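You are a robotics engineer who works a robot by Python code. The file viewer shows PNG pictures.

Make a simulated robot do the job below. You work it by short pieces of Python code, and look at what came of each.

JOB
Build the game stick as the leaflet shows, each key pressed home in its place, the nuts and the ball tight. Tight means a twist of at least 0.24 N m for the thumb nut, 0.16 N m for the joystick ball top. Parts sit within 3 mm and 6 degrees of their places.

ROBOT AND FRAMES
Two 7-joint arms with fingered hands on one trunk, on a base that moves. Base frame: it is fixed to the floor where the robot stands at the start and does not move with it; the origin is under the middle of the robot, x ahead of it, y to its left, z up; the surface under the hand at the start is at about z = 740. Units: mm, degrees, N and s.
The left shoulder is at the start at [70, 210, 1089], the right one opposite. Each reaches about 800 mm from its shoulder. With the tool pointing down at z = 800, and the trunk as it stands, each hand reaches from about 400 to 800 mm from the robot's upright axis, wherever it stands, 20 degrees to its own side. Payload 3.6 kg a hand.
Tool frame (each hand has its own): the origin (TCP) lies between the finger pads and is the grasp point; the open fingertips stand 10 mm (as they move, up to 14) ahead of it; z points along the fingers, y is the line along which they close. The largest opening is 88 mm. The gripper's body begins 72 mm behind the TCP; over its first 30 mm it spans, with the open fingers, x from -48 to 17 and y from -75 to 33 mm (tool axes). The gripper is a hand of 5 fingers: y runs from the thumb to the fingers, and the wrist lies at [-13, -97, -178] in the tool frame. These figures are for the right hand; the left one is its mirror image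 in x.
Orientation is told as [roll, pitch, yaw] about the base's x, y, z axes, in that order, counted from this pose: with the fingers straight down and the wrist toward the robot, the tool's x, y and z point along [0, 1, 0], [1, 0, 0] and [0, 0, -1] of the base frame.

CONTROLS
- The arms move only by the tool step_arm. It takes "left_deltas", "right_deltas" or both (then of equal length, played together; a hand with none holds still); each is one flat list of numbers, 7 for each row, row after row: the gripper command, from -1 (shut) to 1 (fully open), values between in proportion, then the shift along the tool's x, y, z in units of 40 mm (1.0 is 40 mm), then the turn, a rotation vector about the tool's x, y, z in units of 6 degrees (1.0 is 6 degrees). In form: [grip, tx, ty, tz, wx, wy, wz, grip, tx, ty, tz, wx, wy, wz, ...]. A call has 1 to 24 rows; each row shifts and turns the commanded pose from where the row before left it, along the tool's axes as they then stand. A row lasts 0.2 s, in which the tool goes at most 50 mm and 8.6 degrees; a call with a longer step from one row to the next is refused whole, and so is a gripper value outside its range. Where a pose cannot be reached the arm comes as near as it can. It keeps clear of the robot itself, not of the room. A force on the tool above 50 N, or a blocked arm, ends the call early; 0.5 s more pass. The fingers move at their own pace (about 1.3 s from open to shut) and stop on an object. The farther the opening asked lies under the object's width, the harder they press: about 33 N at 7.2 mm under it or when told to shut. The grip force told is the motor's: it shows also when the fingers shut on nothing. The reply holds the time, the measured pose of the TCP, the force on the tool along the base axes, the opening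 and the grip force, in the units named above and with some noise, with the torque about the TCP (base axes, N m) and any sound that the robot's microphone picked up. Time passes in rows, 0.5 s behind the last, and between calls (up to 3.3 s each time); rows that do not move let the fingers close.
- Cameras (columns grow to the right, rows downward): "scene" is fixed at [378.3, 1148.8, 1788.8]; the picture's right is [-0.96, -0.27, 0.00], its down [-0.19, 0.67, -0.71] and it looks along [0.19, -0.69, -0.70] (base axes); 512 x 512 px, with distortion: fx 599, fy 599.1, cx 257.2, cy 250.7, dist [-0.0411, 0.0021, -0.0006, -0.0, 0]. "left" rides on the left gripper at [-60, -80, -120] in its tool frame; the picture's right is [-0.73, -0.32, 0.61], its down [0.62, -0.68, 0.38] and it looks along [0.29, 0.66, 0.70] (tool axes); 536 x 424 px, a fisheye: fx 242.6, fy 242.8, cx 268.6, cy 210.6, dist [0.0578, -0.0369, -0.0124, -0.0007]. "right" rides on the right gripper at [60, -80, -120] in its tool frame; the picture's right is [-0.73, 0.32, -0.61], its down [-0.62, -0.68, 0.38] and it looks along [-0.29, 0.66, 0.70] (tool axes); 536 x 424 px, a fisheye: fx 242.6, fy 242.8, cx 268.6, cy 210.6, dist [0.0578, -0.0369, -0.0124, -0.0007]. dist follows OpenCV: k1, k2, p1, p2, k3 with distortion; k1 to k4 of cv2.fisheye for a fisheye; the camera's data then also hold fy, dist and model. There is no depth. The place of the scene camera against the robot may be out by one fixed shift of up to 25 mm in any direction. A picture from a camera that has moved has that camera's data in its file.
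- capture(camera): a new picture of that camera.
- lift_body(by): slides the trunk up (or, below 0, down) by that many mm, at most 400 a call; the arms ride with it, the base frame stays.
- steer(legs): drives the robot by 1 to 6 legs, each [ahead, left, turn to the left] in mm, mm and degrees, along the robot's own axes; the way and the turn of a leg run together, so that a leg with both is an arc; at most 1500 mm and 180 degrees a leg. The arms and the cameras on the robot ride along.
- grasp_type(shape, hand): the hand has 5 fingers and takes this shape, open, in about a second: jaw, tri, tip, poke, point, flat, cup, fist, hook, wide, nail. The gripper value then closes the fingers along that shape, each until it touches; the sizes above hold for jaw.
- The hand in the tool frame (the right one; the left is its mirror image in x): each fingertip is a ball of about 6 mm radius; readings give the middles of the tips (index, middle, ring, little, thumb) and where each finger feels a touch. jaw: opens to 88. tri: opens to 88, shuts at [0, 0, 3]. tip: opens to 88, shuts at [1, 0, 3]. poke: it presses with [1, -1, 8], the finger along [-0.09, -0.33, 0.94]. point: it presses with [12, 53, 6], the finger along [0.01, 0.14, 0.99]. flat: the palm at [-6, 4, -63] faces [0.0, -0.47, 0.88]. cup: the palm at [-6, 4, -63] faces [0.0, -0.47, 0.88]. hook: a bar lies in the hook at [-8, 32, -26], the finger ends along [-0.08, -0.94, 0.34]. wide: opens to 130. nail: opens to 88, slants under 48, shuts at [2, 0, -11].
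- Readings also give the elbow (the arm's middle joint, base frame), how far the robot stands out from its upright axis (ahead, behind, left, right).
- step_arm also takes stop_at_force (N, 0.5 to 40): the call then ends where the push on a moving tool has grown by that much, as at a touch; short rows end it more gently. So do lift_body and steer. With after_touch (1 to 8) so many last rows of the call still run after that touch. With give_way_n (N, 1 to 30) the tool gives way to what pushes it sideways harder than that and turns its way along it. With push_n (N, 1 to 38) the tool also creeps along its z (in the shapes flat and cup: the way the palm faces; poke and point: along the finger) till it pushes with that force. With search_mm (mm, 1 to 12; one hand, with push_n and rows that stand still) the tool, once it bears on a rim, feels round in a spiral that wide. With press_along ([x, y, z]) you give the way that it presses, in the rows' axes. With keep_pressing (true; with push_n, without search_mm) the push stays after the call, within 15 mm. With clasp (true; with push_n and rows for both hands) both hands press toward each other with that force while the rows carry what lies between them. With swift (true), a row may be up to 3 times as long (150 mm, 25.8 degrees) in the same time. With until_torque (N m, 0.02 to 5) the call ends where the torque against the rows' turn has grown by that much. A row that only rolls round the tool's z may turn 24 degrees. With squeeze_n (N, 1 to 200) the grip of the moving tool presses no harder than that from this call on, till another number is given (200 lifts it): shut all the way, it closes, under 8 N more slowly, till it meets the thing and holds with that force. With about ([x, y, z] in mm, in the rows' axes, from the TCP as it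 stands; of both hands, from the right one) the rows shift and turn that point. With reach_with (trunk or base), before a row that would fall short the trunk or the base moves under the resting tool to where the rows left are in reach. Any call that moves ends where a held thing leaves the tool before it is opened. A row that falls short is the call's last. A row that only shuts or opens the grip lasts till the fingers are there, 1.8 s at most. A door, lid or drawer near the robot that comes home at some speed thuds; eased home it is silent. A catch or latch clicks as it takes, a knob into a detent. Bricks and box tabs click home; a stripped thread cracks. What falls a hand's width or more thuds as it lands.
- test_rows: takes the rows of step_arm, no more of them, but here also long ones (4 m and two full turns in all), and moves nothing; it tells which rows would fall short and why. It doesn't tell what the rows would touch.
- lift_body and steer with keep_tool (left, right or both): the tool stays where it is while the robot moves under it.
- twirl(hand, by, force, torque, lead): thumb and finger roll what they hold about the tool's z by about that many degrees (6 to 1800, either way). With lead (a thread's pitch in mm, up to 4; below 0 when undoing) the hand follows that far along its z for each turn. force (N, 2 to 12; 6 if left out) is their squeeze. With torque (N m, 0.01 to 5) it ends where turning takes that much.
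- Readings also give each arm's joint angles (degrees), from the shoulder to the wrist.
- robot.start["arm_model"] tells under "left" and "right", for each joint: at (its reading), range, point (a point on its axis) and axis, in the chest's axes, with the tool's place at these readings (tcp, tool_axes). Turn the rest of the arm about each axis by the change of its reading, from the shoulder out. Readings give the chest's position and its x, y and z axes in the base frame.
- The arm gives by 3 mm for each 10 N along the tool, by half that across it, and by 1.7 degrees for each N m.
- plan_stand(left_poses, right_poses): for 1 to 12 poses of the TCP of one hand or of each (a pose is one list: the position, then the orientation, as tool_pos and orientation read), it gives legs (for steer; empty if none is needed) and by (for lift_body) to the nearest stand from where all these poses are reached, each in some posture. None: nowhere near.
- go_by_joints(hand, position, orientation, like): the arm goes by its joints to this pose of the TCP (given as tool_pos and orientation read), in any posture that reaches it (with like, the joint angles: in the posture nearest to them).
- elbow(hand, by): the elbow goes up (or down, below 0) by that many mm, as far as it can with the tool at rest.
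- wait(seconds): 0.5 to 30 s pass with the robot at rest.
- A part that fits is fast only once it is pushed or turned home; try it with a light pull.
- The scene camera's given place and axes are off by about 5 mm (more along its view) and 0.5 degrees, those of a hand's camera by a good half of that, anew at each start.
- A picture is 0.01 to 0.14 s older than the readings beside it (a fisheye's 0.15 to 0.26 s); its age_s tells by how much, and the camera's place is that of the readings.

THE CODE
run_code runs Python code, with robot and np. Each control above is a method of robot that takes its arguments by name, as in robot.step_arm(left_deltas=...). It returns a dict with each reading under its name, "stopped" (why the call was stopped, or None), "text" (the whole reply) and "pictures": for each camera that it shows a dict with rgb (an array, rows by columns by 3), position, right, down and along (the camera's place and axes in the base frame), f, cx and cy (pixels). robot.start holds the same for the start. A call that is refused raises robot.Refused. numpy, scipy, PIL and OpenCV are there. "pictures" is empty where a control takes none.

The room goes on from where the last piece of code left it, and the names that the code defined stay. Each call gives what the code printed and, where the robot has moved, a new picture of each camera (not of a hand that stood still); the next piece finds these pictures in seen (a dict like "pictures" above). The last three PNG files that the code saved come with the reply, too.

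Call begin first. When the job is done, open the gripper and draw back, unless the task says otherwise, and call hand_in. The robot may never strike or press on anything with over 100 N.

Request:
begin()

```text
The code runs in /workdir/runs/start0.
t: 0.0
left_tool_pos: [482.5, 260.4, 946.9]
left_orientation: [-0.1, 0.1, 0.0]
left_contact_force: [0.4, 0.0, -0.6]
left_moment: [0.0, 0.04, -0.03]
left_finger_gap: 87.7
left_gripper_force: 0.0
left_shape: jaw
left_fingertips: [[-4.5, 49.3, 2.1], [9.5, 50.3, 3.6], [23.0, 49.9, -0.3], [36.9, 48.3, -15.5], [-0.6, -50.2, 0.5]]
left_joint angles: [71.9, 69.8, -61.7, 126.4, 61.6, -80.8, 54.3]
left_elbow: [197.9, 491.0, 1061.1]
right_tool_pos: [542.9, -166.2, 1054.2]
right_orientation: [0.1, 0.0, 0.1]
right_contact_force: [-0.2, 0.7, 0.3]
right_moment: [-0.02, -0.01, -0.01]
right_finger_gap: 87.4
right_gripper_force: 0.1
right_shape: jaw
right_fingertips: [[5.6, 48.8, 2.2], [-8.8, 50.0, 3.2], [-22.4, 50.1, 0.2], [-36.2, 48.4, -16.3], [0.3, -49.8, 1.3]]
right_joint angles: [112.7, 47.3, -92.0, 107.3, -103.2, 80.9, -118.8]
right_elbow: [279.8, -417.0, 1177.3]
trunk travel left (down, up): [-625.0, 315.0]
robot x, y, heading: [0.8, -1.7, -0.3]
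stands out: [607.0, 267.0, 561.0, 480.0]
chest position: [3.2, 0.9, 1088.7]
chest axes: [[1.0, 0.0, -0.0026], [0.0, 1.0, -0.0004], [0.0026, 0.0004, 1.0]]
at 0 s; pictures: scene, right, left
```

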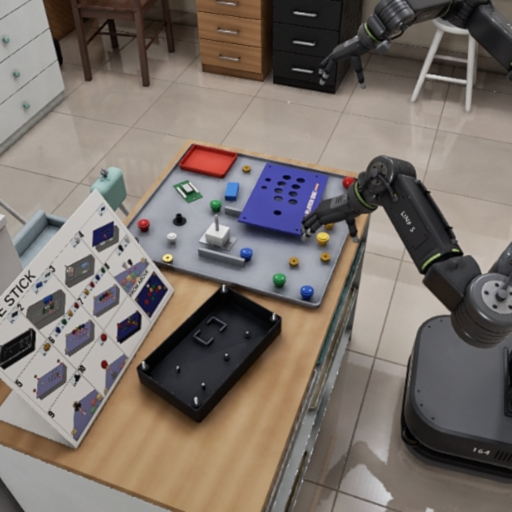

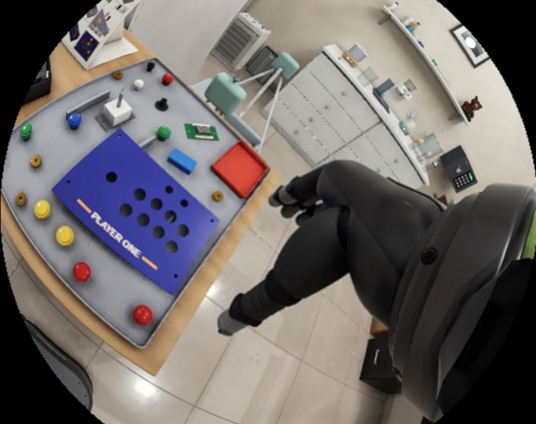

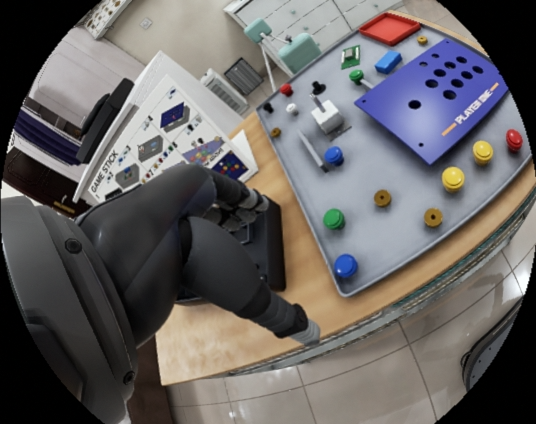

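```python
import cv2, os, json
from PIL import Image
print(robot.start.keys())
for k,v in robot.start['pictures'].items():
    print(k,{a:(b if a!='rgb' else b.shape) for a,b in v.items()})
print(robot.start['arm_model'])
def save(img,name,crop=None,s=1):
    if crop: img=img[crop[1]:crop[3],crop[0]:crop[2]]
    img=cv2.resize(np.ascontiguousarray(img),None,fx=s,fy=s,interpolation=cv2.INTER_CUBIC)
    Image.fromarray(img).save(name)
P=robot.start['pictures']
save(P['scene']['rgb'],'a.png',(0,180,200,460),4)
save(P['scene']['rgb'],'b.png',(110,130,380,430),4)
print(os.getcwd(),os.listdir('.'))
print([m for m in dir(robot) if not m.startswith('_')])
```

```text
dict_keys(['stopped', 'text', 't', 'left_tool_pos', 'left_orientation', 'left_contact_force', 'left_moment', 'left_finger_gap', 'left_gripper_force', 'left_shape', 'left_fingertips', 'left_joint angles', 'left_elbow', 'right_tool_pos', 'right_orientation', 'right_contact_force', 'right_moment', 'right_finger_gap', 'right_gripper_force', 'right_shape', 'right_fingertips', 'right_joint angles', 'right_elbow', 'trunk travel left (down, up)', 'robot x, y, heading', 'stands out', 'chest position', 'chest axes', 'pictures', 'arm_model'])
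scene {'position': array([ 378.3, 1148.8, 1788.8]), 'right': array([-0.9637, -0.2669,  0.    ]), 'down': array([-0.1867,  0.6739, -0.7148]), 'along': array([ 0.1908, -0.6889, -0.6993]), 'f': 599.0, 'cx': 257.2, 'cy': 250.7, 'fy': 599.1, 'dist': array([-0.0411,  0.0021, -0.0006, -0.    ,  0.    ]), 'model': 'radial', 'age_s': 0.033, 'rgb': (512, 512, 3)}
right {'position': array([ 463.8, -107.3, 1174.7]), 'right': array([ 0.3237, -0.7248,  0.6082]), 'down': array([-0.6815, -0.6245, -0.3815]), 'along': array([ 0.6562, -0.2909, -0.6962]), 'f': 242.6, 'cx': 268.6, 'cy': 210.6, 'fy': 242.8, 'dist': array([ 0.0578, -0.0369, -0.0124, -0.0007]), 'model': 'fisheye', 'age_s': 0.243, 'rgb': (424, 536, 3)}
left {'position': array([ 403.9,  200.6, 1068.4]), 'right': array([-0.3234, -0.7259, -0.6069]), 'down': array([-0.6818,  0.6235, -0.3825]), 'along': array([ 0.6562,  0.2901, -0.6966]), 'f': 242.6, 'cx': 268.6, 'cy': 210.6, 'fy': 242.8, 'dist': array([ 0.0578, -0.0369, -0.0124, -0.0007]), 'model': 'fisheye', 'age_s': 0.169, 'rgb': (424, 536, 3)}
{'left': {'at': [71.89, 69.77, -61.65, 126.38, 61.56, -80.83, 54.28], 'range': [[-66.0, 170.0], [-23.0, 147.0], [-147.0, 147.0], [2.0, 144.0], [-164.0, 164.0], [-81.0, 81.0], [-172.0, 172.0]], 'point': [[67.1, 141.9, 0.4], [67.1, 209.9, 0.4], [97.4, 296.2, -9.4], [195.2, 488.9, -26.4], [270.7, 430.9, -4.9], [380.7, 272.1, 39.0], [414.0, 272.2, -4.8]], 'axis': [[0.0, -1.0, -0.0004], [0.3083, -0.0004, 0.9513], [-0.329, -0.9384, 0.1062], [0.1525, -0.1638, -0.9746], [-0.5552, 0.8016, -0.2216], [-0.6463, -0.5836, -0.4916], [-0.6052, -0.0004, 0.7961]], 'slides': [False, False, False, False, False, False, False], 'tcp': [478.3, 259.6, -138.4], 'tool_axes': [[-0.0001, 1.0, 0.0004], [1.0, 0.0001, 0.0043], [0.0043, 0.0004, -1.0]]}, 'right': {'at': [112.7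, 47.34, -92.05, 107.34, -103.2, 80.93, -118.82], 'range': [[-66.0, 170.0], [-23.0, 147.0], [-147.0, 147.0], [2.0, 144.0], [-164.0, 164.0], [-81.0, 81.0], [-172.0, 172.0]], 'point': [[67.1, -142.8, 0.3], [67.1, -210.7, 0.2], [124.6, -278.4, 24.4], [278.8, -416.6, 88.2], [346.3, -350.5, 112.9], [440.1, -179.1, 145.2], [473.4, -179.1, 101.4]], 'axis': [[0.0, -1.0, -0.0004], [0.3883, 0.0004, -0.9215], [0.6245, -0.7355, 0.2628], [-0.3639, 0.0238, 0.9311], [0.4735, 0.8656, 0.1629], [-0.6978, 0.4816, -0.5303], [0.6054, 0.0008, -0.7959]], 'slides': [False, False, False, False, False, False, False], 'tcp': [537.7, -166.4, -32.2], 'tool_axes': [[-0.001, 1.0, 0.0003], [1.0, 0.001, 0.0045], [0.0045, 0.0003, -1.0]]}}
/workdir/runs/start0 ['now.json', '.link', '.new', 'a.png', '.mark', '.shown', 'printed.txt', 'pics', 'b.png']
['Refused', 'start']
at 0 s; pictures: a.png, b.png
```

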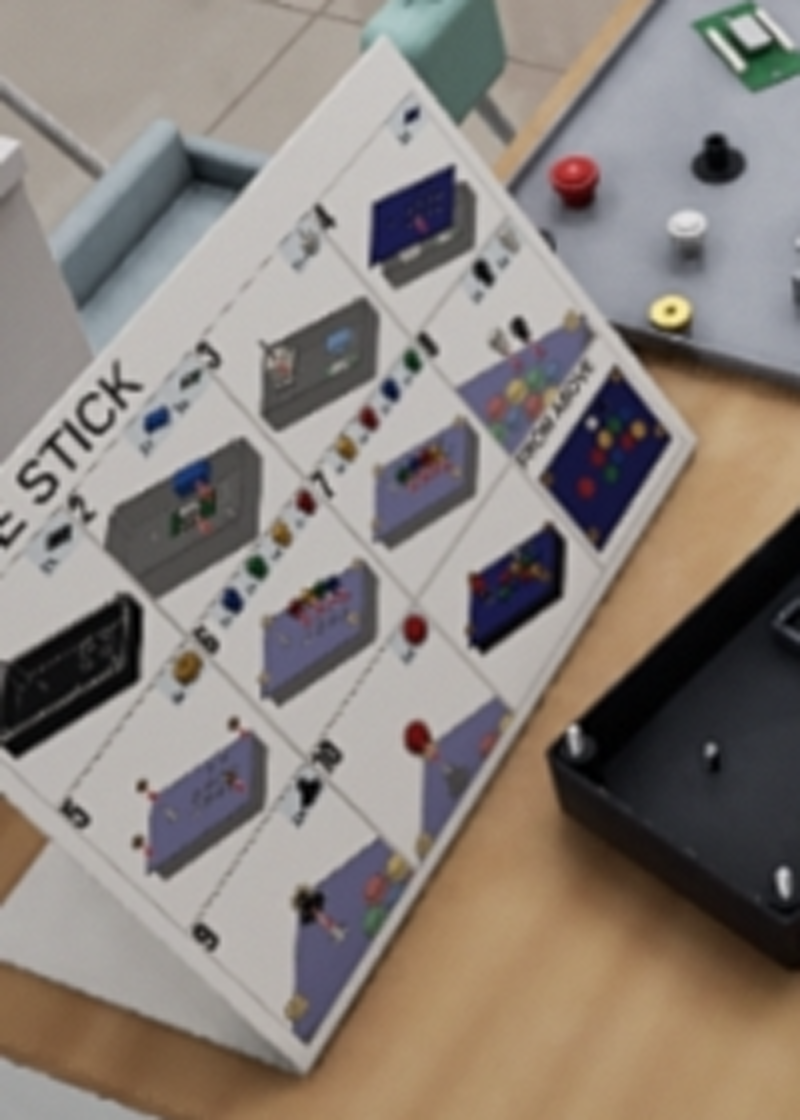

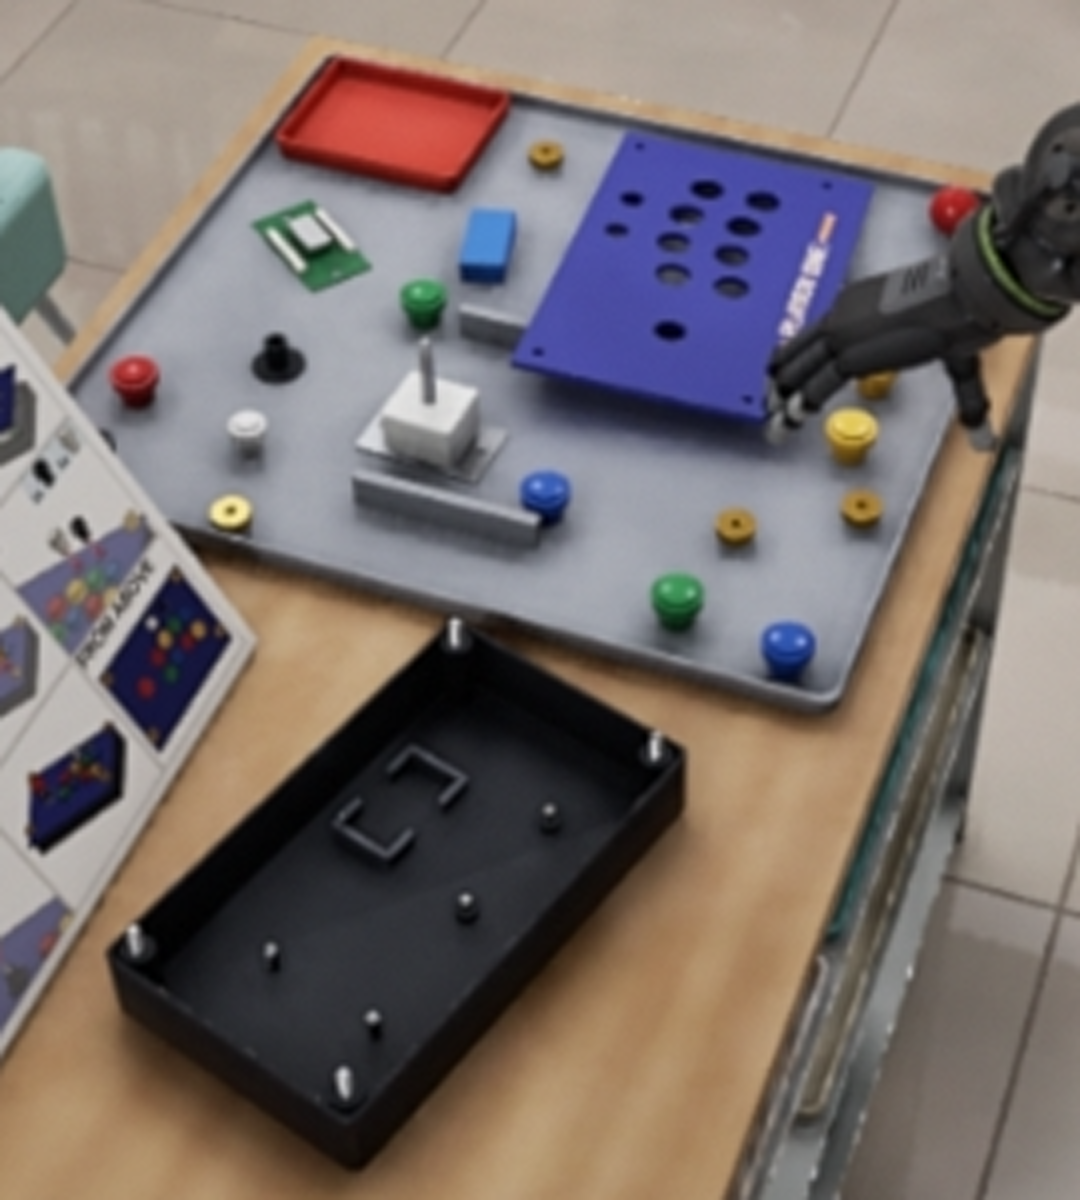

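```python
lib = r'''
import numpy as np, cv2, pickle
from PIL import Image
from scipy.spatial.transform import Rotation as Rot
from scipy.optimize import least_squares
np.set_printoptions(precision=2,suppress=True,linewidth=160)
R0=np.array([[0,1,0],[1,0,0],[0,0,-1.]])
def Rof(o): return Rot.from_euler('xyz',o,degrees=True).as_matrix()@R0
def oof(R): return Rot.from_matrix(R@R0.T).as_euler('xyz',degrees=True)
def unit(v):
    v=np.array(v,float); return v/np.linalg.norm(v)
def camR(c):
    M=np.array([c['right'],c['down'],c['along']],float)
    u,s,vt=np.linalg.svd(M); return u@vt
def proj(c,X):
    X=np.asarray(X,float); q=(X-c['position'])@camR(c).T
    d=c['dist']
    if c['model']=='fisheye':
        r=np.hypot(q[...,0],q[...,1])+1e-12; th=np.arctan2(r,q[...,2]); t2=th*th
        td=th*(1+d[0]*t2+d[1]*t2**2+d[2]*t2**3+d[3]*t2**4)
        td=np.where(th>1.32,10,td)
        x=td*q[...,0]/r; y=td*q[...,1]/r
    else:
        a=q[...,0]/q[...,2]; b=q[...,1]/q[...,2]; r2=a*a+b*b
        k=1+d[0]*r2+d[1]*r2*r2+d[4]*r2**3
        x=a*k+2*d[2]*a*b+d[3]*(r2+2*a*a); y=b*k+d[2]*(r2+2*b*b)+2*d[3]*a*b
    return np.stack([c['f']*x+c['cx'],c['fy']*y+c['cy']],-1)
def ray(c,uv):
    uv=np.asarray(uv,float); x=(uv[...,0]-c['cx'])/c['f']; y=(uv[...,1]-c['cy'])/c['fy']; d=c['dist']
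    if c['model']=='fisheye':
        td=np.hypot(x,y)+1e-12; th=td.copy() if hasattr(td,'copy') else td
        for i in range(30):
            t2=th*th; th=td/(1+d[0]*t2+d[1]*t2**2+d[2]*t2**3+d[3]*t2**4)
        q=np.stack([np.sin(th)*x/td,np.sin(th)*y/td,np.cos(th)],-1)
    else:
        a,b=x,y
        for i in range(20):
            r2=a*a+b*b;k=1+d[0]*r2+d[1]*r2*r2+d[4]*r2**3
            a,b=(x-2*d[2]*a*b-d[3]*(r2+2*a*a))/k,(y-d[2]*(r2+2*b*b)-2*d[3]*a*b)/k
        q=np.stack([a,b,np.ones_like(a)],-1); q=q/np.linalg.norm(q,axis=-1,keepdims=True)
    return q@camR(c)
def onz(c,uv,z):
    r=ray(c,uv); t=(z-c['position'][2])/r[...,2]
    return c['position']+r*np.asarray(t)[...,None]
def tri(obs):
    A=np.zeros((3,3));b=np.zeros(3)
    for c,uv in obs:
        r=ray(c,uv);M=np.eye(3)-np.outer(r,r);A+=M;b+=M@c['position']
    X=np.linalg.solve(A,b)
    return X,[round(float(np.linalg.norm(np.cross(X-c['position'],ray(c,uv)))),1) for c,uv in obs]
def warp(c,G):
    uv=proj(c,G).astype(np.float32)
    return cv2.remap(np.ascontiguousarray(c['rgb']),uv[...,0],uv[...,1],cv2.INTER_CUBIC)
def top(c,z,xr,yr,s=2,grid=50,gamma=1):
    # picture: up = +x, left = +y
    xs=np.arange(xr[1],xr[0],-1/s); ys=np.arange(yr[1],yr[0],-1/s)
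    X,Y=np.meshgrid(xs,ys,indexing='ij')
    im=warp(c,np.stack([X,Y,np.full_like(X,z)],-1))
    if gamma!=1: im=(255*(im/255.)**gamma).astype(np.uint8)
    if grid:
        ov=im.copy()
        for x in np.arange(np.ceil(xr[0]/grid)*grid,xr[1],grid):
            v=int(round((xr[1]-x)*s)); cv2.line(ov,(0,v),(im.shape[1],v),(0,255,255),1)
        for y in np.arange(np.ceil(yr[0]/grid)*grid,yr[1],grid):
            u=int(round((yr[1]-y)*s)); cv2.line(ov,(u,0),(u,im.shape[0]),(0,255,255),1)
        im=cv2.addWeighted(im,0.75,ov,0.25,0)
        for x in np.arange(np.ceil(xr[0]/grid)*grid,xr[1],grid):
            v=int(round((xr[1]-x)*s)); cv2.putText(im,'%d'%x,(2,v-2),0,0.4,(255,255,0),1)
        for y in np.arange(np.ceil(yr[0]/grid)*grid,yr[1],grid):
            u=int(round((yr[1]-y)*s)); cv2.putText(im,'%d'%y,(u+2,12),0,0.4,(255,255,0),1)
    return im
def put(im,name): Image.fromarray(im).save(name)
def crop(c,box,s=4,gamma=1,ticks=True):
    im=c['rgb'][box[1]:box[3],box[0]:box[2]]
    im=cv2.resize(np.ascontiguousarray(im),None,fx=s,fy=s,interpolation=cv2.INTER_CUBIC)
    if gamma!=1: im=(255*(im/255.)**gamma).astype(np.uint8)
    if ticks:
        st=10 if s>=5 else 20
        for u in range((box[0]//st+1)*st,box[2],st):
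            p=int((u-box[0]+.5)*s); cv2.line(im,(p,0),(p,6),(0,255,255),1); cv2.putText(im,str(u),(p-10,18),0,0.38,(0,255,255),1)
        for v in range((box[1]//st+1)*st,box[3],st):
            p=int((v-box[1]+.5)*s); cv2.line(im,(0,p),(6,p),(0,255,255),1); cv2.putText(im,str(v),(8,p+4),0,0.38,(0,255,255),1)
    return im
'''
open('lib.py','w').write(lib); exec(lib)
put(top(P['scene'],745,(300,1000),(-300,750),1.1),'a.png')
put(top(P['right'],745,(300,900),(-300,400),1.5),'b.png')
put(top(P['left'],745,(300,900),(-300,600),1.3),'c.png')
```

```text
at 0 s; pictures: a.png, b.png, c.png
```

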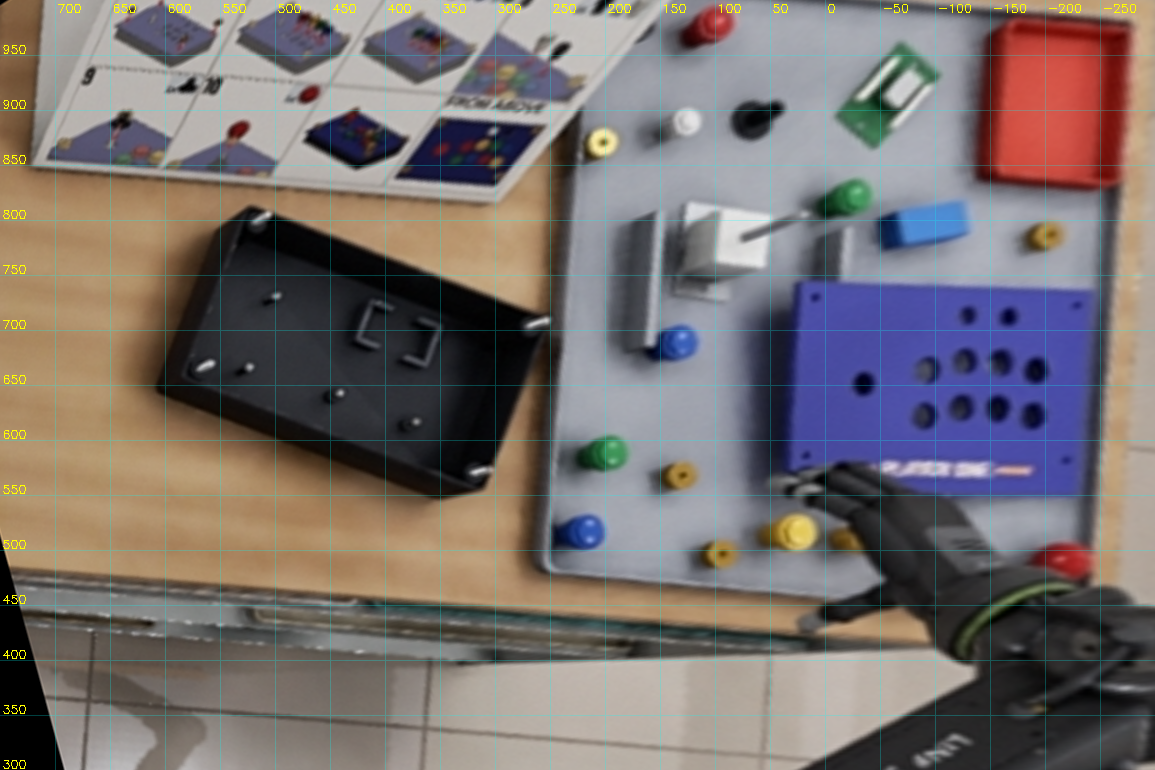

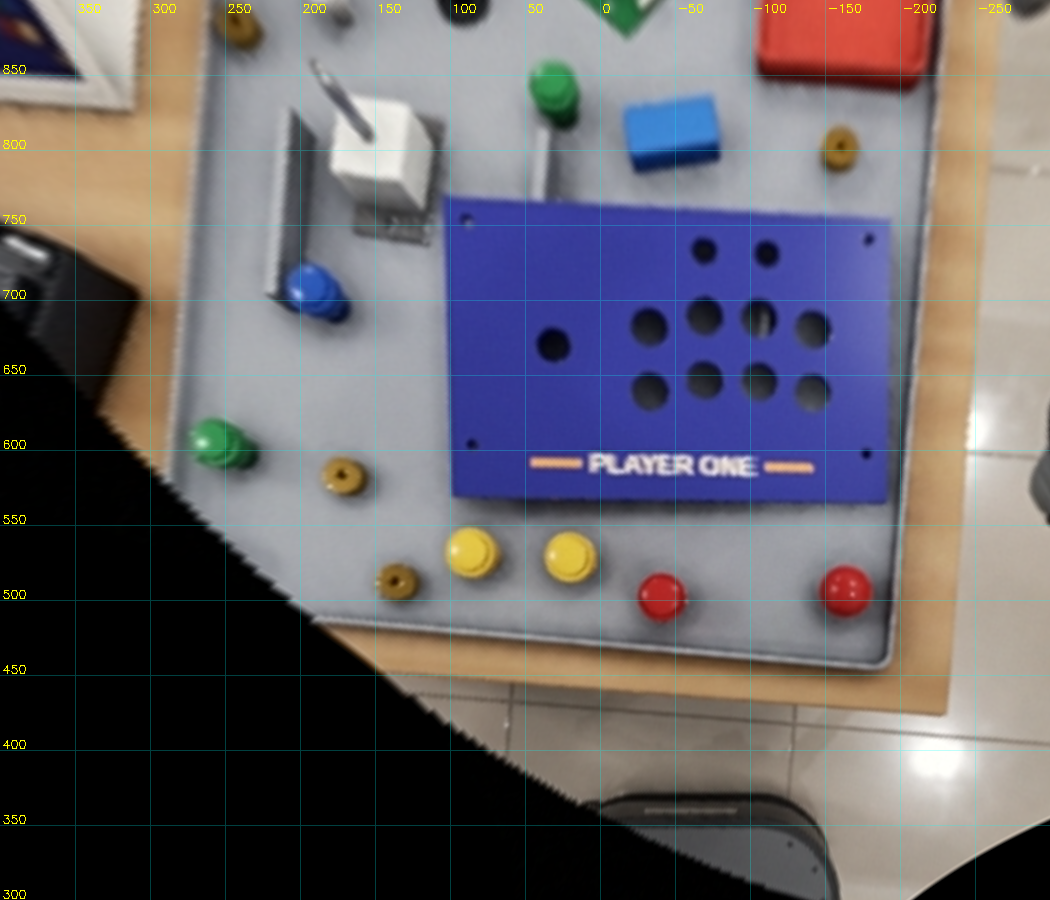

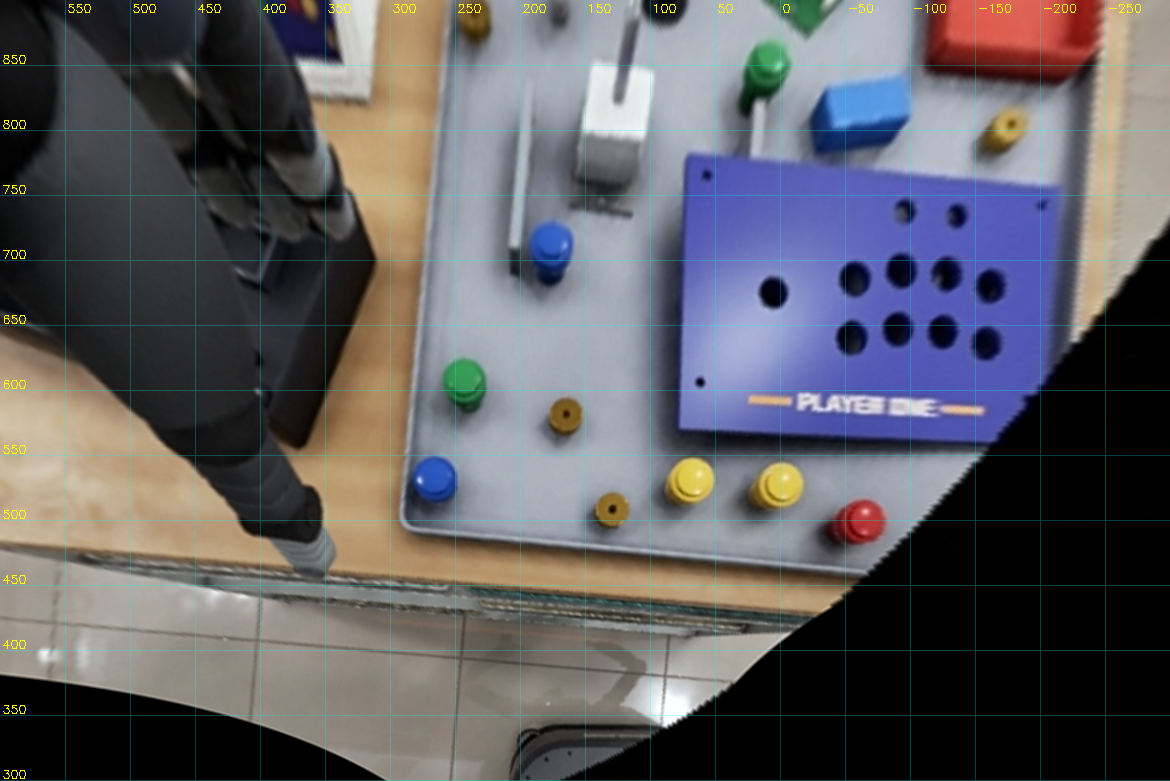

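```python
lib2 = r'''
S=dict(robot.start) if 'S' not in globals() else S
G={'left':1.0,'right':1.0} if 'G' not in globals() else G
def upd(r):
    for k,v in r.items():
        if k!='pictures': S[k]=v
    return r
def pose(h): return np.array(S[h+'_tool_pos'],float),Rof(S[h+'_orientation'])
def st(h,extra=''):
    print(extra,h,'t',S['t'],'p',S[h+'_tool_pos'],'o',S[h+'_orientation'],'F',S[h+'_contact_force'],'M',S[h+'_moment'],'gap',S[h+'_finger_gap'],'gf',S[h+'_gripper_force'],'stop:',S['stopped'])
    for l in S['text'].split('\n'):
        key=l.split(':')[0]
        if not any(key.endswith(k) for k in ['tool_pos','orientation','contact_force','moment','finger_gap','gripper_force','shape','fingertips','joint angles','elbow']) and key not in ('t','trunk travel left (down, up)','robot x, y, heading','stands out','chest position','chest axes') and l.strip() and not l.startswith('at '):
            print('    |',l)
def mkrows(p0,Ra,p1,Rb,g,step=35,rot=7,n=None):
    rv=Rot.from_matrix(Ra.T@Rb).as_rotvec(); d=np.array(p1,float)-p0
    if n is None: n=max(1,int(np.ceil(max(np.linalg.norm(d)/step,np.degrees(np.linalg.norm(rv))/rot))))
    rows=[];R=Ra.copy()
    for i in range(n):
        rows.append([g]+list(R.T@d/n/40)+list(np.degrees(rv)/n/6))
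        R=R@Rot.from_rotvec(rv/n).as_matrix()
    return rows
def flat(rows): return [float(x) for r in rows for x in r]
def run(h,rows,**kw):
    for i in range(0,len(rows),24):
        r=upd(robot.step_arm(**{h+'_deltas':flat(rows[i:i+24])},**kw))
        if r['stopped']: break
    G[h]=rows[-1][0]
    return r
def asR(o,Ra):
    if o is None: return Ra
    o=np.array(o,float)
    return o if o.shape==(3,3) else Rof(o)
def move(h,p=None,o=None,g=None,step=35,rot=7,d=None,hold=0,quiet=False,**kw):
    p0,Ra=pose(h); Rb=asR(o,Ra)
    p1=p0 if p is None else np.array(p,float)
    if d is not None: p1=p1+np.array(d,float)
    g=G[h] if g is None else g
    rows=mkrows(p0,Ra,p1,Rb,g,step,rot)+[[g,0,0,0,0,0,0]]*hold
    r=run(h,rows,**kw)
    if not quiet or r['stopped']: st(h)
    return r
def test(h,p,o=None):
    p0,Ra=pose(h); Rb=asR(o,Ra)
    rows=mkrows(p0,Ra,p,Rb,G[h])
    if len(rows)>24: rows=mkrows(p0,Ra,p,Rb,G[h],n=24)
    r=robot.test_rows(**{h+'_deltas':flat(rows)})
    return r['text']
def cap(name):
    r=robot.capture(camera=name); 
    c=dict(r['pictures'][name]); upd(r)
    if name!='scene':
        c['tp'],c['tR']=pose(name); c['tips']=np.array(S[name+'_fingertips'])
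    c['name']=name
    return c
'''
open('lib2.py','w').write(lib2); exec(lib2)
L,Rr,Sc=P['left'],P['right'],dict(P['scene'])
pts={'nutA':[(L,(382,198)),(Rr,(36,161)),(Sc,(293.6,261))],
     'nutB':[(L,(433,216)),(Rr,(21,199)),(Sc,(325,256.6))],
     'nutC':[(L,(423,39)),(Rr,(217,196)),(Sc,(246,168))],
     'hole':[(L,(414,104)),(Rr,(111,177)),(Sc,(277,212))]}
for k,v in pts.items():
    X,e=tri(v[:2]); print(k,X,e, X-onz(Sc,v[2][1],X[2]))
print(tri([(L,(162,51)),(Sc,(97,190))]),tri([(L,(258,170)),(Sc,(174,290))]), onz(Sc,(76,448),742))
r=robot.capture(camera='left'); print(r['text'], r.keys())
```

```text
nutA [580.15 166.19 748.49] [1.9, 1.9] [13.24 31.29  0.  ]
nutB [509.59 129.92 750.1 ] [2.3, 2.3] [13.92 28.83  0.  ]
nutC [ 782.47 -157.73  761.76] [3.2, 3.2] [ 2.97 22.19  0.  ]
hole [655.09  21.57 771.86] [1.7, 1.7] [10.54 26.94  0.  ]
(array([ 960.59,  285.86, 1029.94]), [22.1, 22.1]) (array([808.51, 311.38, 758.26]), [1.6, 1.6]) [850.75 720.33 742.  ]
taken dict_keys(['stopped', 'text', 'taken', 'pictures'])
at 0 s; pictures: none, as the robot has not moved
```

```python
lib3=r'''
def cap(name):
    r=robot.capture(camera=name); 
    c=dict(r['pictures'][name])
    if name!='scene':
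        c['tp'],c['tR']=pose(name); c['tips']=np.array(S[name+'_fingertips'])
    c['name']=name
    return c
'''
open('lib3.py','w').write(lib3); exec(lib3)
print(r['taken'] if not isinstance(r['taken'],dict) else r['taken'].keys())
print(test('left',[660,480,930],[0,-15,15]))
print(test('left',[700,520,900],[0,-15,25]))
```

```text
every row is in reach
left fingertips at the last pose, as now bent (base frame): [[707.0, 487.0, 943.0], [705.0, 501.0, 943.0], [700.0, 514.0, 946.0], [691.0, 525.0, 960.0], [613.0, 467.0, 918.0]]
every row is in reach
left fingertips at the last pose, as now bent (base frame): [[745.0, 535.0, 913.0], [741.0, 549.0, 913.0], [734.0, 561.0, 916.0], [723.0, 570.0, 931.0], [656.0, 499.0, 889.0]]
at 0 s; pictures: scene
```

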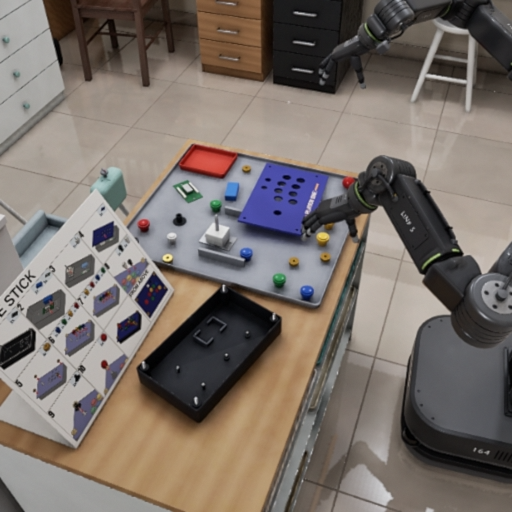

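```python
r=move('left',[700,600,900],[0,-10,25])
print(r['text']); print(r['pictures'].keys())
c1=cap('left')
put(crop(c1,(0,0,536,424),2),'a.png')
```

```text
left t 3.3 p [691.2, 584.4, 903.4] o [0.1, -9.7, 23.8] F [-0.7, -0.1, -0.1] M [-0.03, -0.01, 0.0] gap 87.7 gf 0.0 stop: None
    | left hand out of reach, approached as far as the arm can: row 12 (row 12: the arm is stretched; short by 19.0 mm and 1.0 degrees)
    | left joints allow a turn about the tool's z of: [0.0, -30.0]
t: 3.3
left_tool_pos: [691.2, 584.4, 903.4]
left_orientation: [0.1, -9.7, 23.8]
left_contact_force: [-0.7, -0.1, -0.1]
left_moment: [-0.03, -0.01, 0.0]
left_finger_gap: 87.7
left_gripper_force: 0.0
left_shape: jaw
left_fingertips: [[-4.5, 49.3, 2.1], [9.5, 50.3, 3.6], [23.0, 49.9, -0.3], [36.9, 48.3, -15.5], [-0.6, -50.2, 0.5]]
left_joint angles: [84.5, 37.8, -57.1, 9.4, 66.3, -43.8, -8.7]
left_elbow: [325.7, 382.4, 1078.8]
left hand out of reach, approached as far as the arm can: row 12 (row 12: the arm is stretched; short by 19.0 mm and 1.0 degrees)
right_tool_pos: [542.8, -165.9, 1054.2]
right_orientation: [0.0, 0.1, 0.1]
right_contact_force: [1.0, -0.3, -0.5]
right_moment: [-0.05, 0.0, 0.0]
right_finger_gap: 87.4
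right_gripper_force: 0.0
right_shape: jaw
right_fingertips: [[5.6, 48.8, 2.2], [-8.8, 50.0, 3.2], [-22.4, 50.1, 0.2], [-36.2, 48.4, -16.3], [0.3, -49.8, 1.3]]
right_joint angles: [112.9, 47.3, -91.9, 107.3, -103.0, 81.2, -118.9]
right_elbow: [280.9, -413.8, 1176.9]
left joints allow a turn about the tool's z of: [0.0, -30.0]
trunk travel left (down, up): [-625.0, 315.0]
robot x, y, heading: [0.8, -1.7, -0.3]
stands out: [748.0, 267.0, 644.0, 480.0]
chest position: [3.7, 0.3, 1086.4]
chest axes: [[1.0, 0.0, -0.0034], [0.0, 1.0, -0.0007], [0.0034, 0.0007, 1.0]]
dict_keys([])
at 3 s; pictures: scene, left, a.png
```

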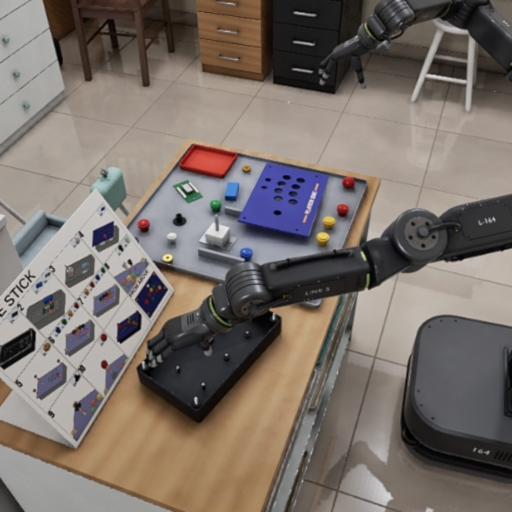

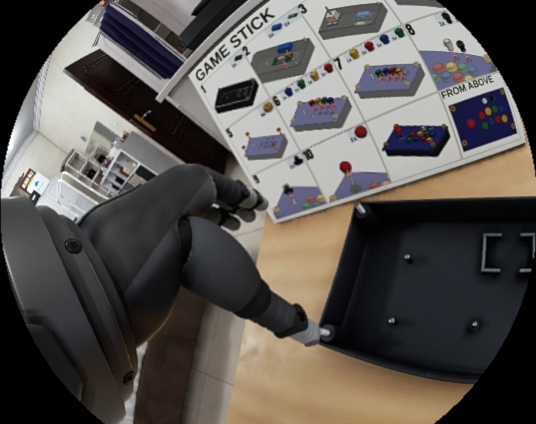

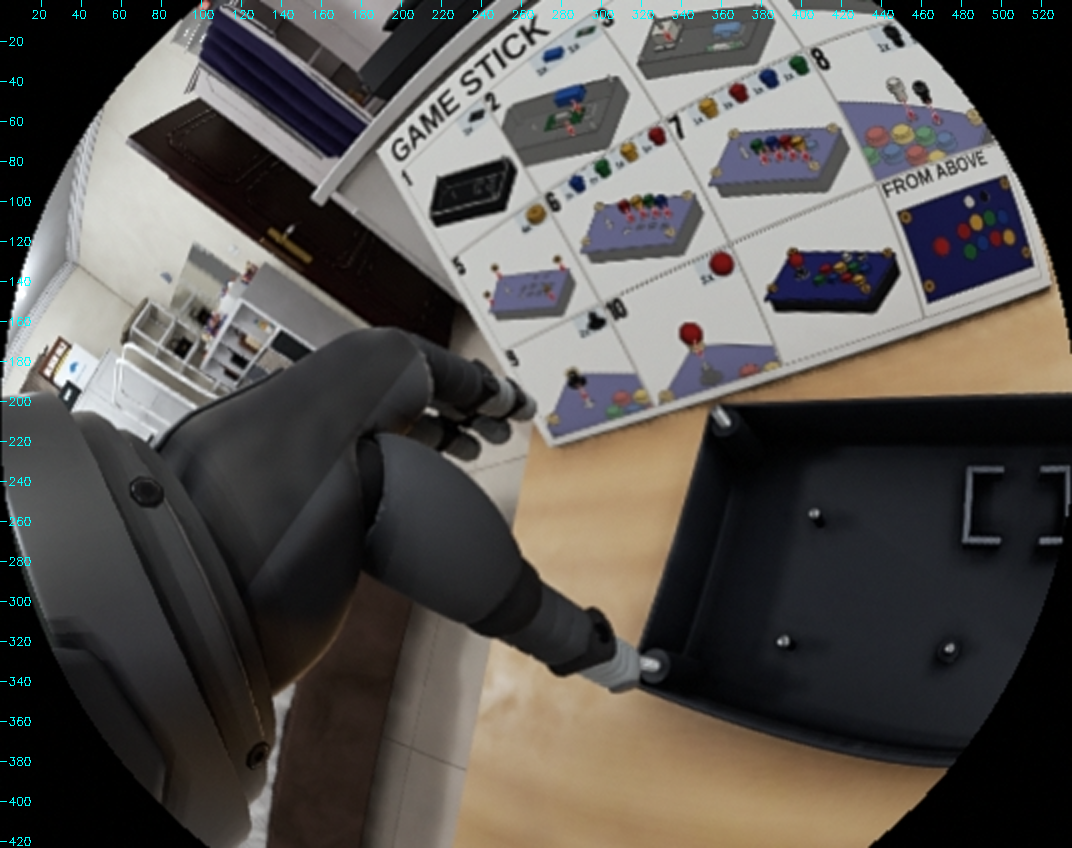

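```python
r=move('left',[500,400,950],[0,0,0])
c2=cap('left'); 
Sc=cap('scene'); shift=np.array([12,29,0.]); Sc['position']=Sc['position']+shift
put(crop(Sc,(280,230,512,512),4),'a.png')
put(crop(c2,(268,200,536,424),4),'b.png')
put(crop(P['right'],(0,250,268,424),4),'c.png')
```

```text
left t 6.6 p [498.5, 400.2, 951.6] o [0.2, 0.2, 0.3] F [0.0, 0.0, 0.7] M [0.02, 0.0, -0.03] gap 87.7 gf 0.0 stop: None
    | left joints allow a turn about the tool's z of: [60.0, -20.0]
at 7 s; pictures: scene, left, a.png, b.png, c.png
```

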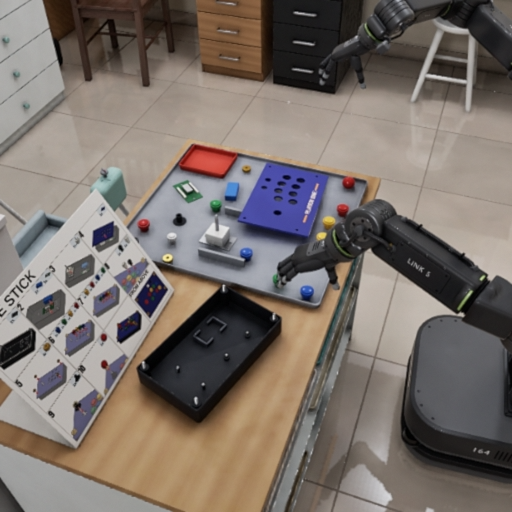

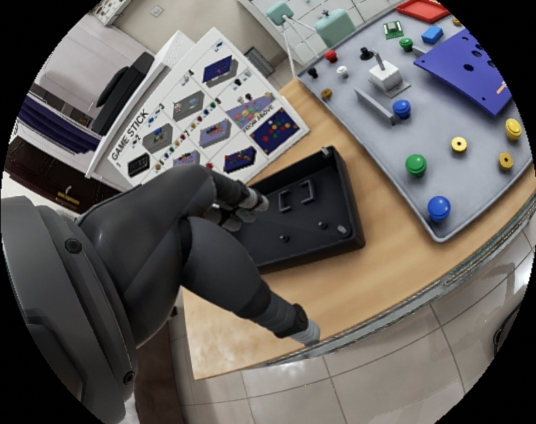

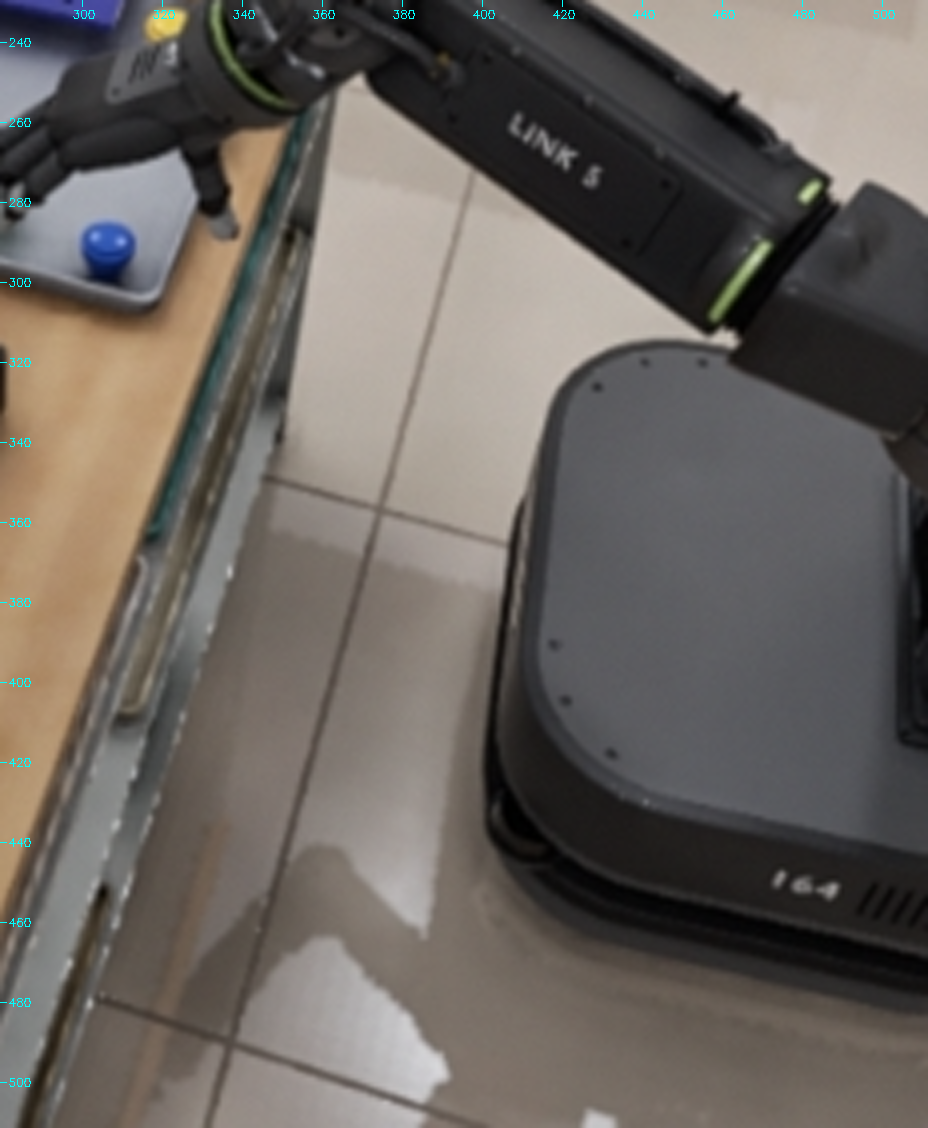

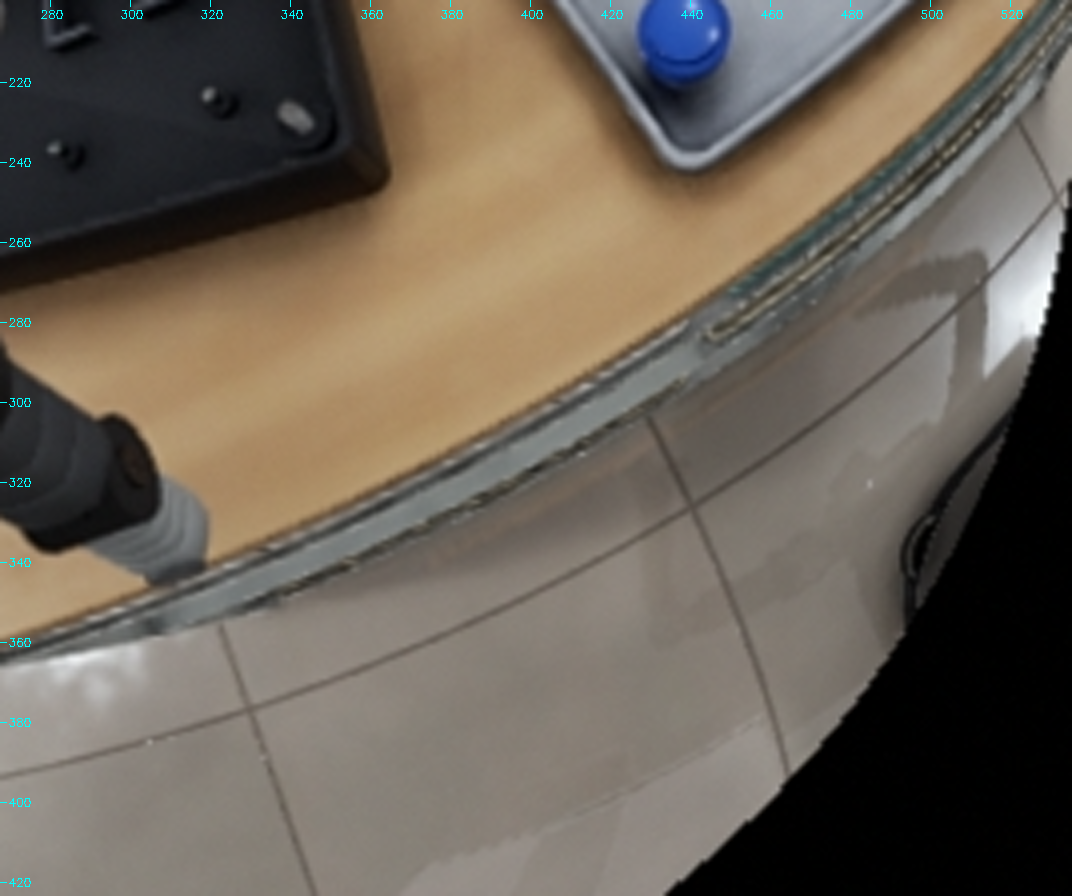

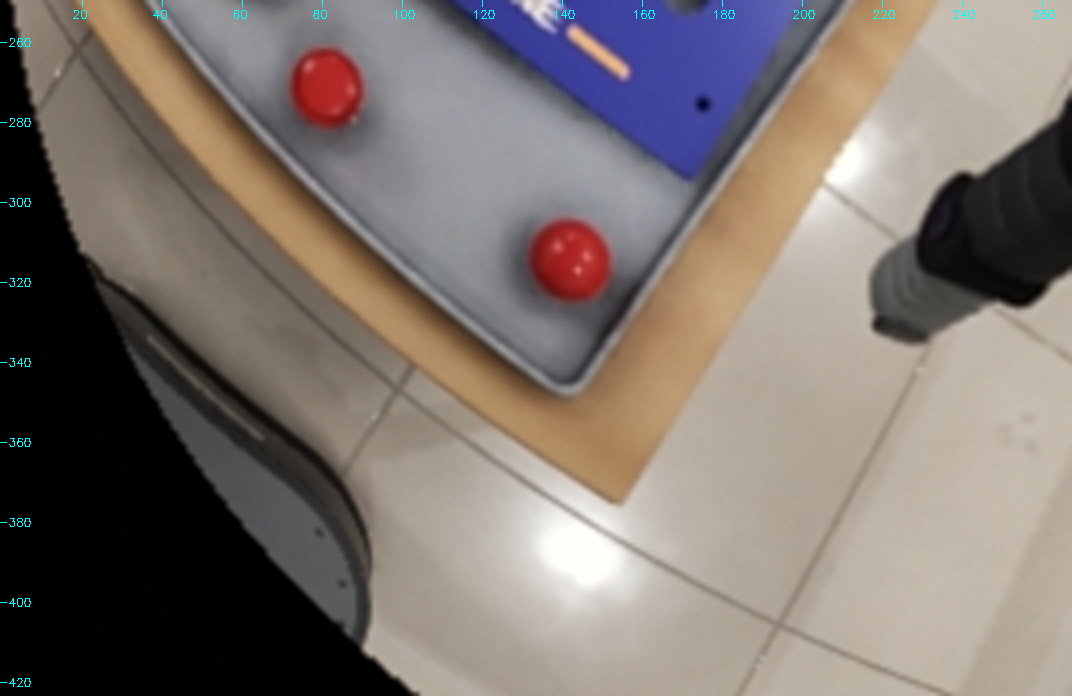

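```python
print(tri([(c2,(445,283)),(Sc,(310,408))]))
print(tri([(c2,(495,338)),(Sc,(407,438))]))
for z in (0,100,200,300): print(z,onz(Sc,(345,349),z),onz(Sc,(304,479),z),onz(Sc,(406,370),z),onz(P['right'],(55,346),z))
print(onz(c2,(195,379),740),onz(c2,(440,280),740),onz(P['right'],(154,375),740))
```

```text
(array([485.17, 266.67, 276.65]), [1.1, 1.1])
(array([191.09, 193.91, 115.64]), [1.2, 1.2])
0 [ 430.86 -173.91   -0.  ] [469.96 348.67   0.  ] [ 205.5  -140.27    0.  ] [200.83   4.33   0.  ]
100 [428.59 -98.34 100.  ] [465.5  395.02 100.  ] [215.83 -66.59 100.  ] [223.22  -5.17 100.  ]
200 [426.33 -22.78 200.  ] [461.05 441.38 200.  ] [226.16   7.1  200.  ] [245.6  -14.68 200.  ]
300 [424.06  52.79 300.  ] [456.6  487.73 300.  ] [236.49  80.78 300.  ] [267.99 -24.18 300.  ]
[501.63 793.56 740.  ] [454.22 312.16 740.  ] [ 424.27 -230.24  740.  ]
at 7 s; pictures: none, as the robot has not moved
```

```python
r=upd(robot.steer(legs=[[130,260,-4]])); print(r['text'])
print(test('left',[780,640,980],[0,-35,25]))
```

```text
t: 9.0
left_tool_pos: [664.9, 619.5, 951.5]
left_orientation: [0.3, 0.3, -3.7]
left_contact_force: [0.0, 0.2, 0.8]
left_moment: [-0.02, -0.02, 0.0]
left_finger_gap: 87.7
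left_gripper_force: 0.1
left_shape: jaw
left_fingertips: [[-4.5, 49.3, 2.1], [9.5, 50.3, 3.6], [23.0, 49.9, -0.3], [36.9, 48.3, -15.5], [-0.6, -50.2, 0.5]]
left_joint angles: [65.1, 83.5, -55.8, 110.8, 73.4, -67.1, 28.9]
left_elbow: [301.9, 759.1, 1078.9]
right_tool_pos: [669.7, 54.3, 1053.6]
right_orientation: [-0.1, 0.1, -4.0]
right_contact_force: [0.3, 0.2, -1.1]
right_moment: [0.01, 0.04, -0.04]
right_finger_gap: 87.4
right_gripper_force: 0.1
right_shape: jaw
right_fingertips: [[5.6, 48.8, 2.2], [-8.8, 50.0, 3.2], [-22.4, 50.1, 0.2], [-36.2, 48.4, -16.3], [0.3, -49.8, 1.3]]
right_joint angles: [112.5, 47.4, -92.2, 107.5, -103.4, 80.8, -118.7]
right_elbow: [390.4, -180.8, 1177.7]
trunk travel left (down, up): [-627.0, 313.0]
robot x, y, heading: [137.6, 252.0, -4.1]
stands out: [608.0, 267.0, 579.0, 479.0]
chest position: [142.0, 257.3, 1090.8]
chest axes: [[0.9975, -0.0702, -0.003], [0.0702, 0.9975, -0.0015], [0.0031, 0.0013, 1.0]]
every row is in reach
left fingertips at the last pose, as now bent (base frame): [[819.0, 653.0, 1007.0], [814.0, 666.0, 1006.0], [807.0, 678.0, 1009.0], [791.0, 685.0, 1021.0], [743.0, 623.0, 951.0]]
at 9 s; pictures: scene, right, left
```

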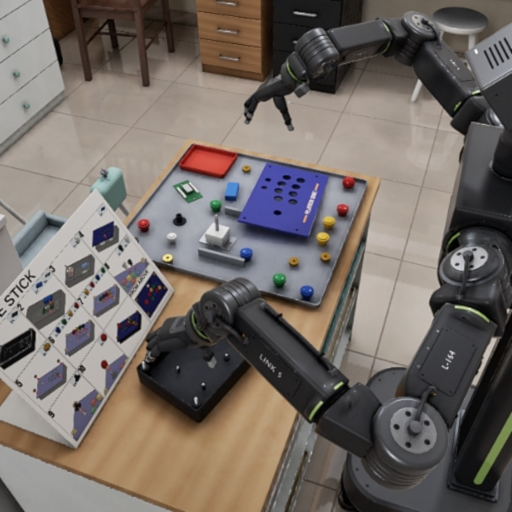

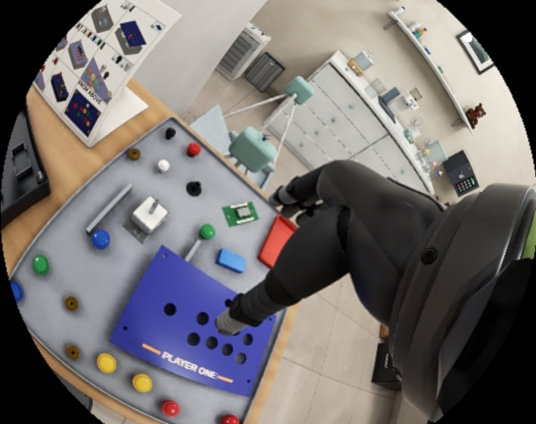

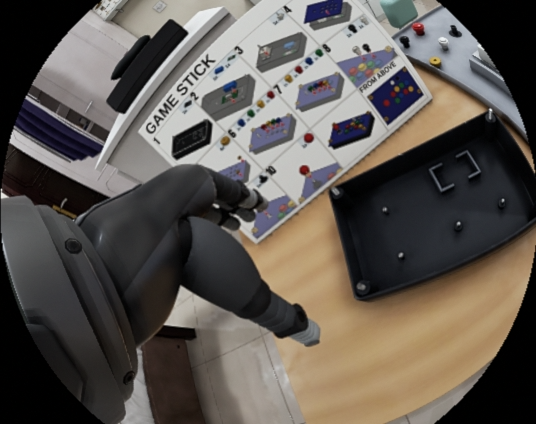

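```python
c3=cap('left'); r3=cap('right')
BL,e=tri([(c1,(276,222)),(c3,(257,243)),(Sc,(76,448))]);print(BL,e)
TL,e=tri([(c1,(188,74)),(c3,(137,129)),(c2,(92,174))]);print(TL,e)
BR,e=tri([(c1,(524,142)),(c3,(431,98)),(c2,(310,131)),(r3,(90,147))]);print(BR,e)
TR,e=tri([(c2,(214,27)),(P['left'],(162,51)),(r3,(181,13)),(Sc,(97,190))]);print(TR,e)
lu=unit(BR-BL); lv=unit((TL-BL)+(TR-BR)); lv=unit(lv-lu*(lv@lu)); ln=np.cross(lu,lv); print(lu,lv,ln,np.linalg.norm(BR-BL),np.linalg.norm(TL-BL))
def leaf(c,ur=(0,440),vr=(0,330),s=2.5):
    U,V=np.meshgrid(np.arange(ur[0],ur[1],1/s),np.arange(vr[1],vr[0],-1/s))
    return warp(c,BL+U[...,None]*lu+V[...,None]*lv)
put(leaf(c3),'a.png')
```

```text
[868.34 744.25 731.08] [2.1, 1.7, 0.8]
[ 883.91  674.33 1020.16] [26.7, 6.3, 20.9]
[828.   319.24 739.88] [2.2, 1.5, 2.0, 4.7]
[ 975.59  301.03 1014.05] [13.2, 42.3, 12.5, 20.0]
[-0.09 -1.    0.02] [ 0.29 -0.01  0.96] [-0.95  0.1   0.29] 427.0162626846764 297.82670024589873
at 9 s; pictures: a.png
```

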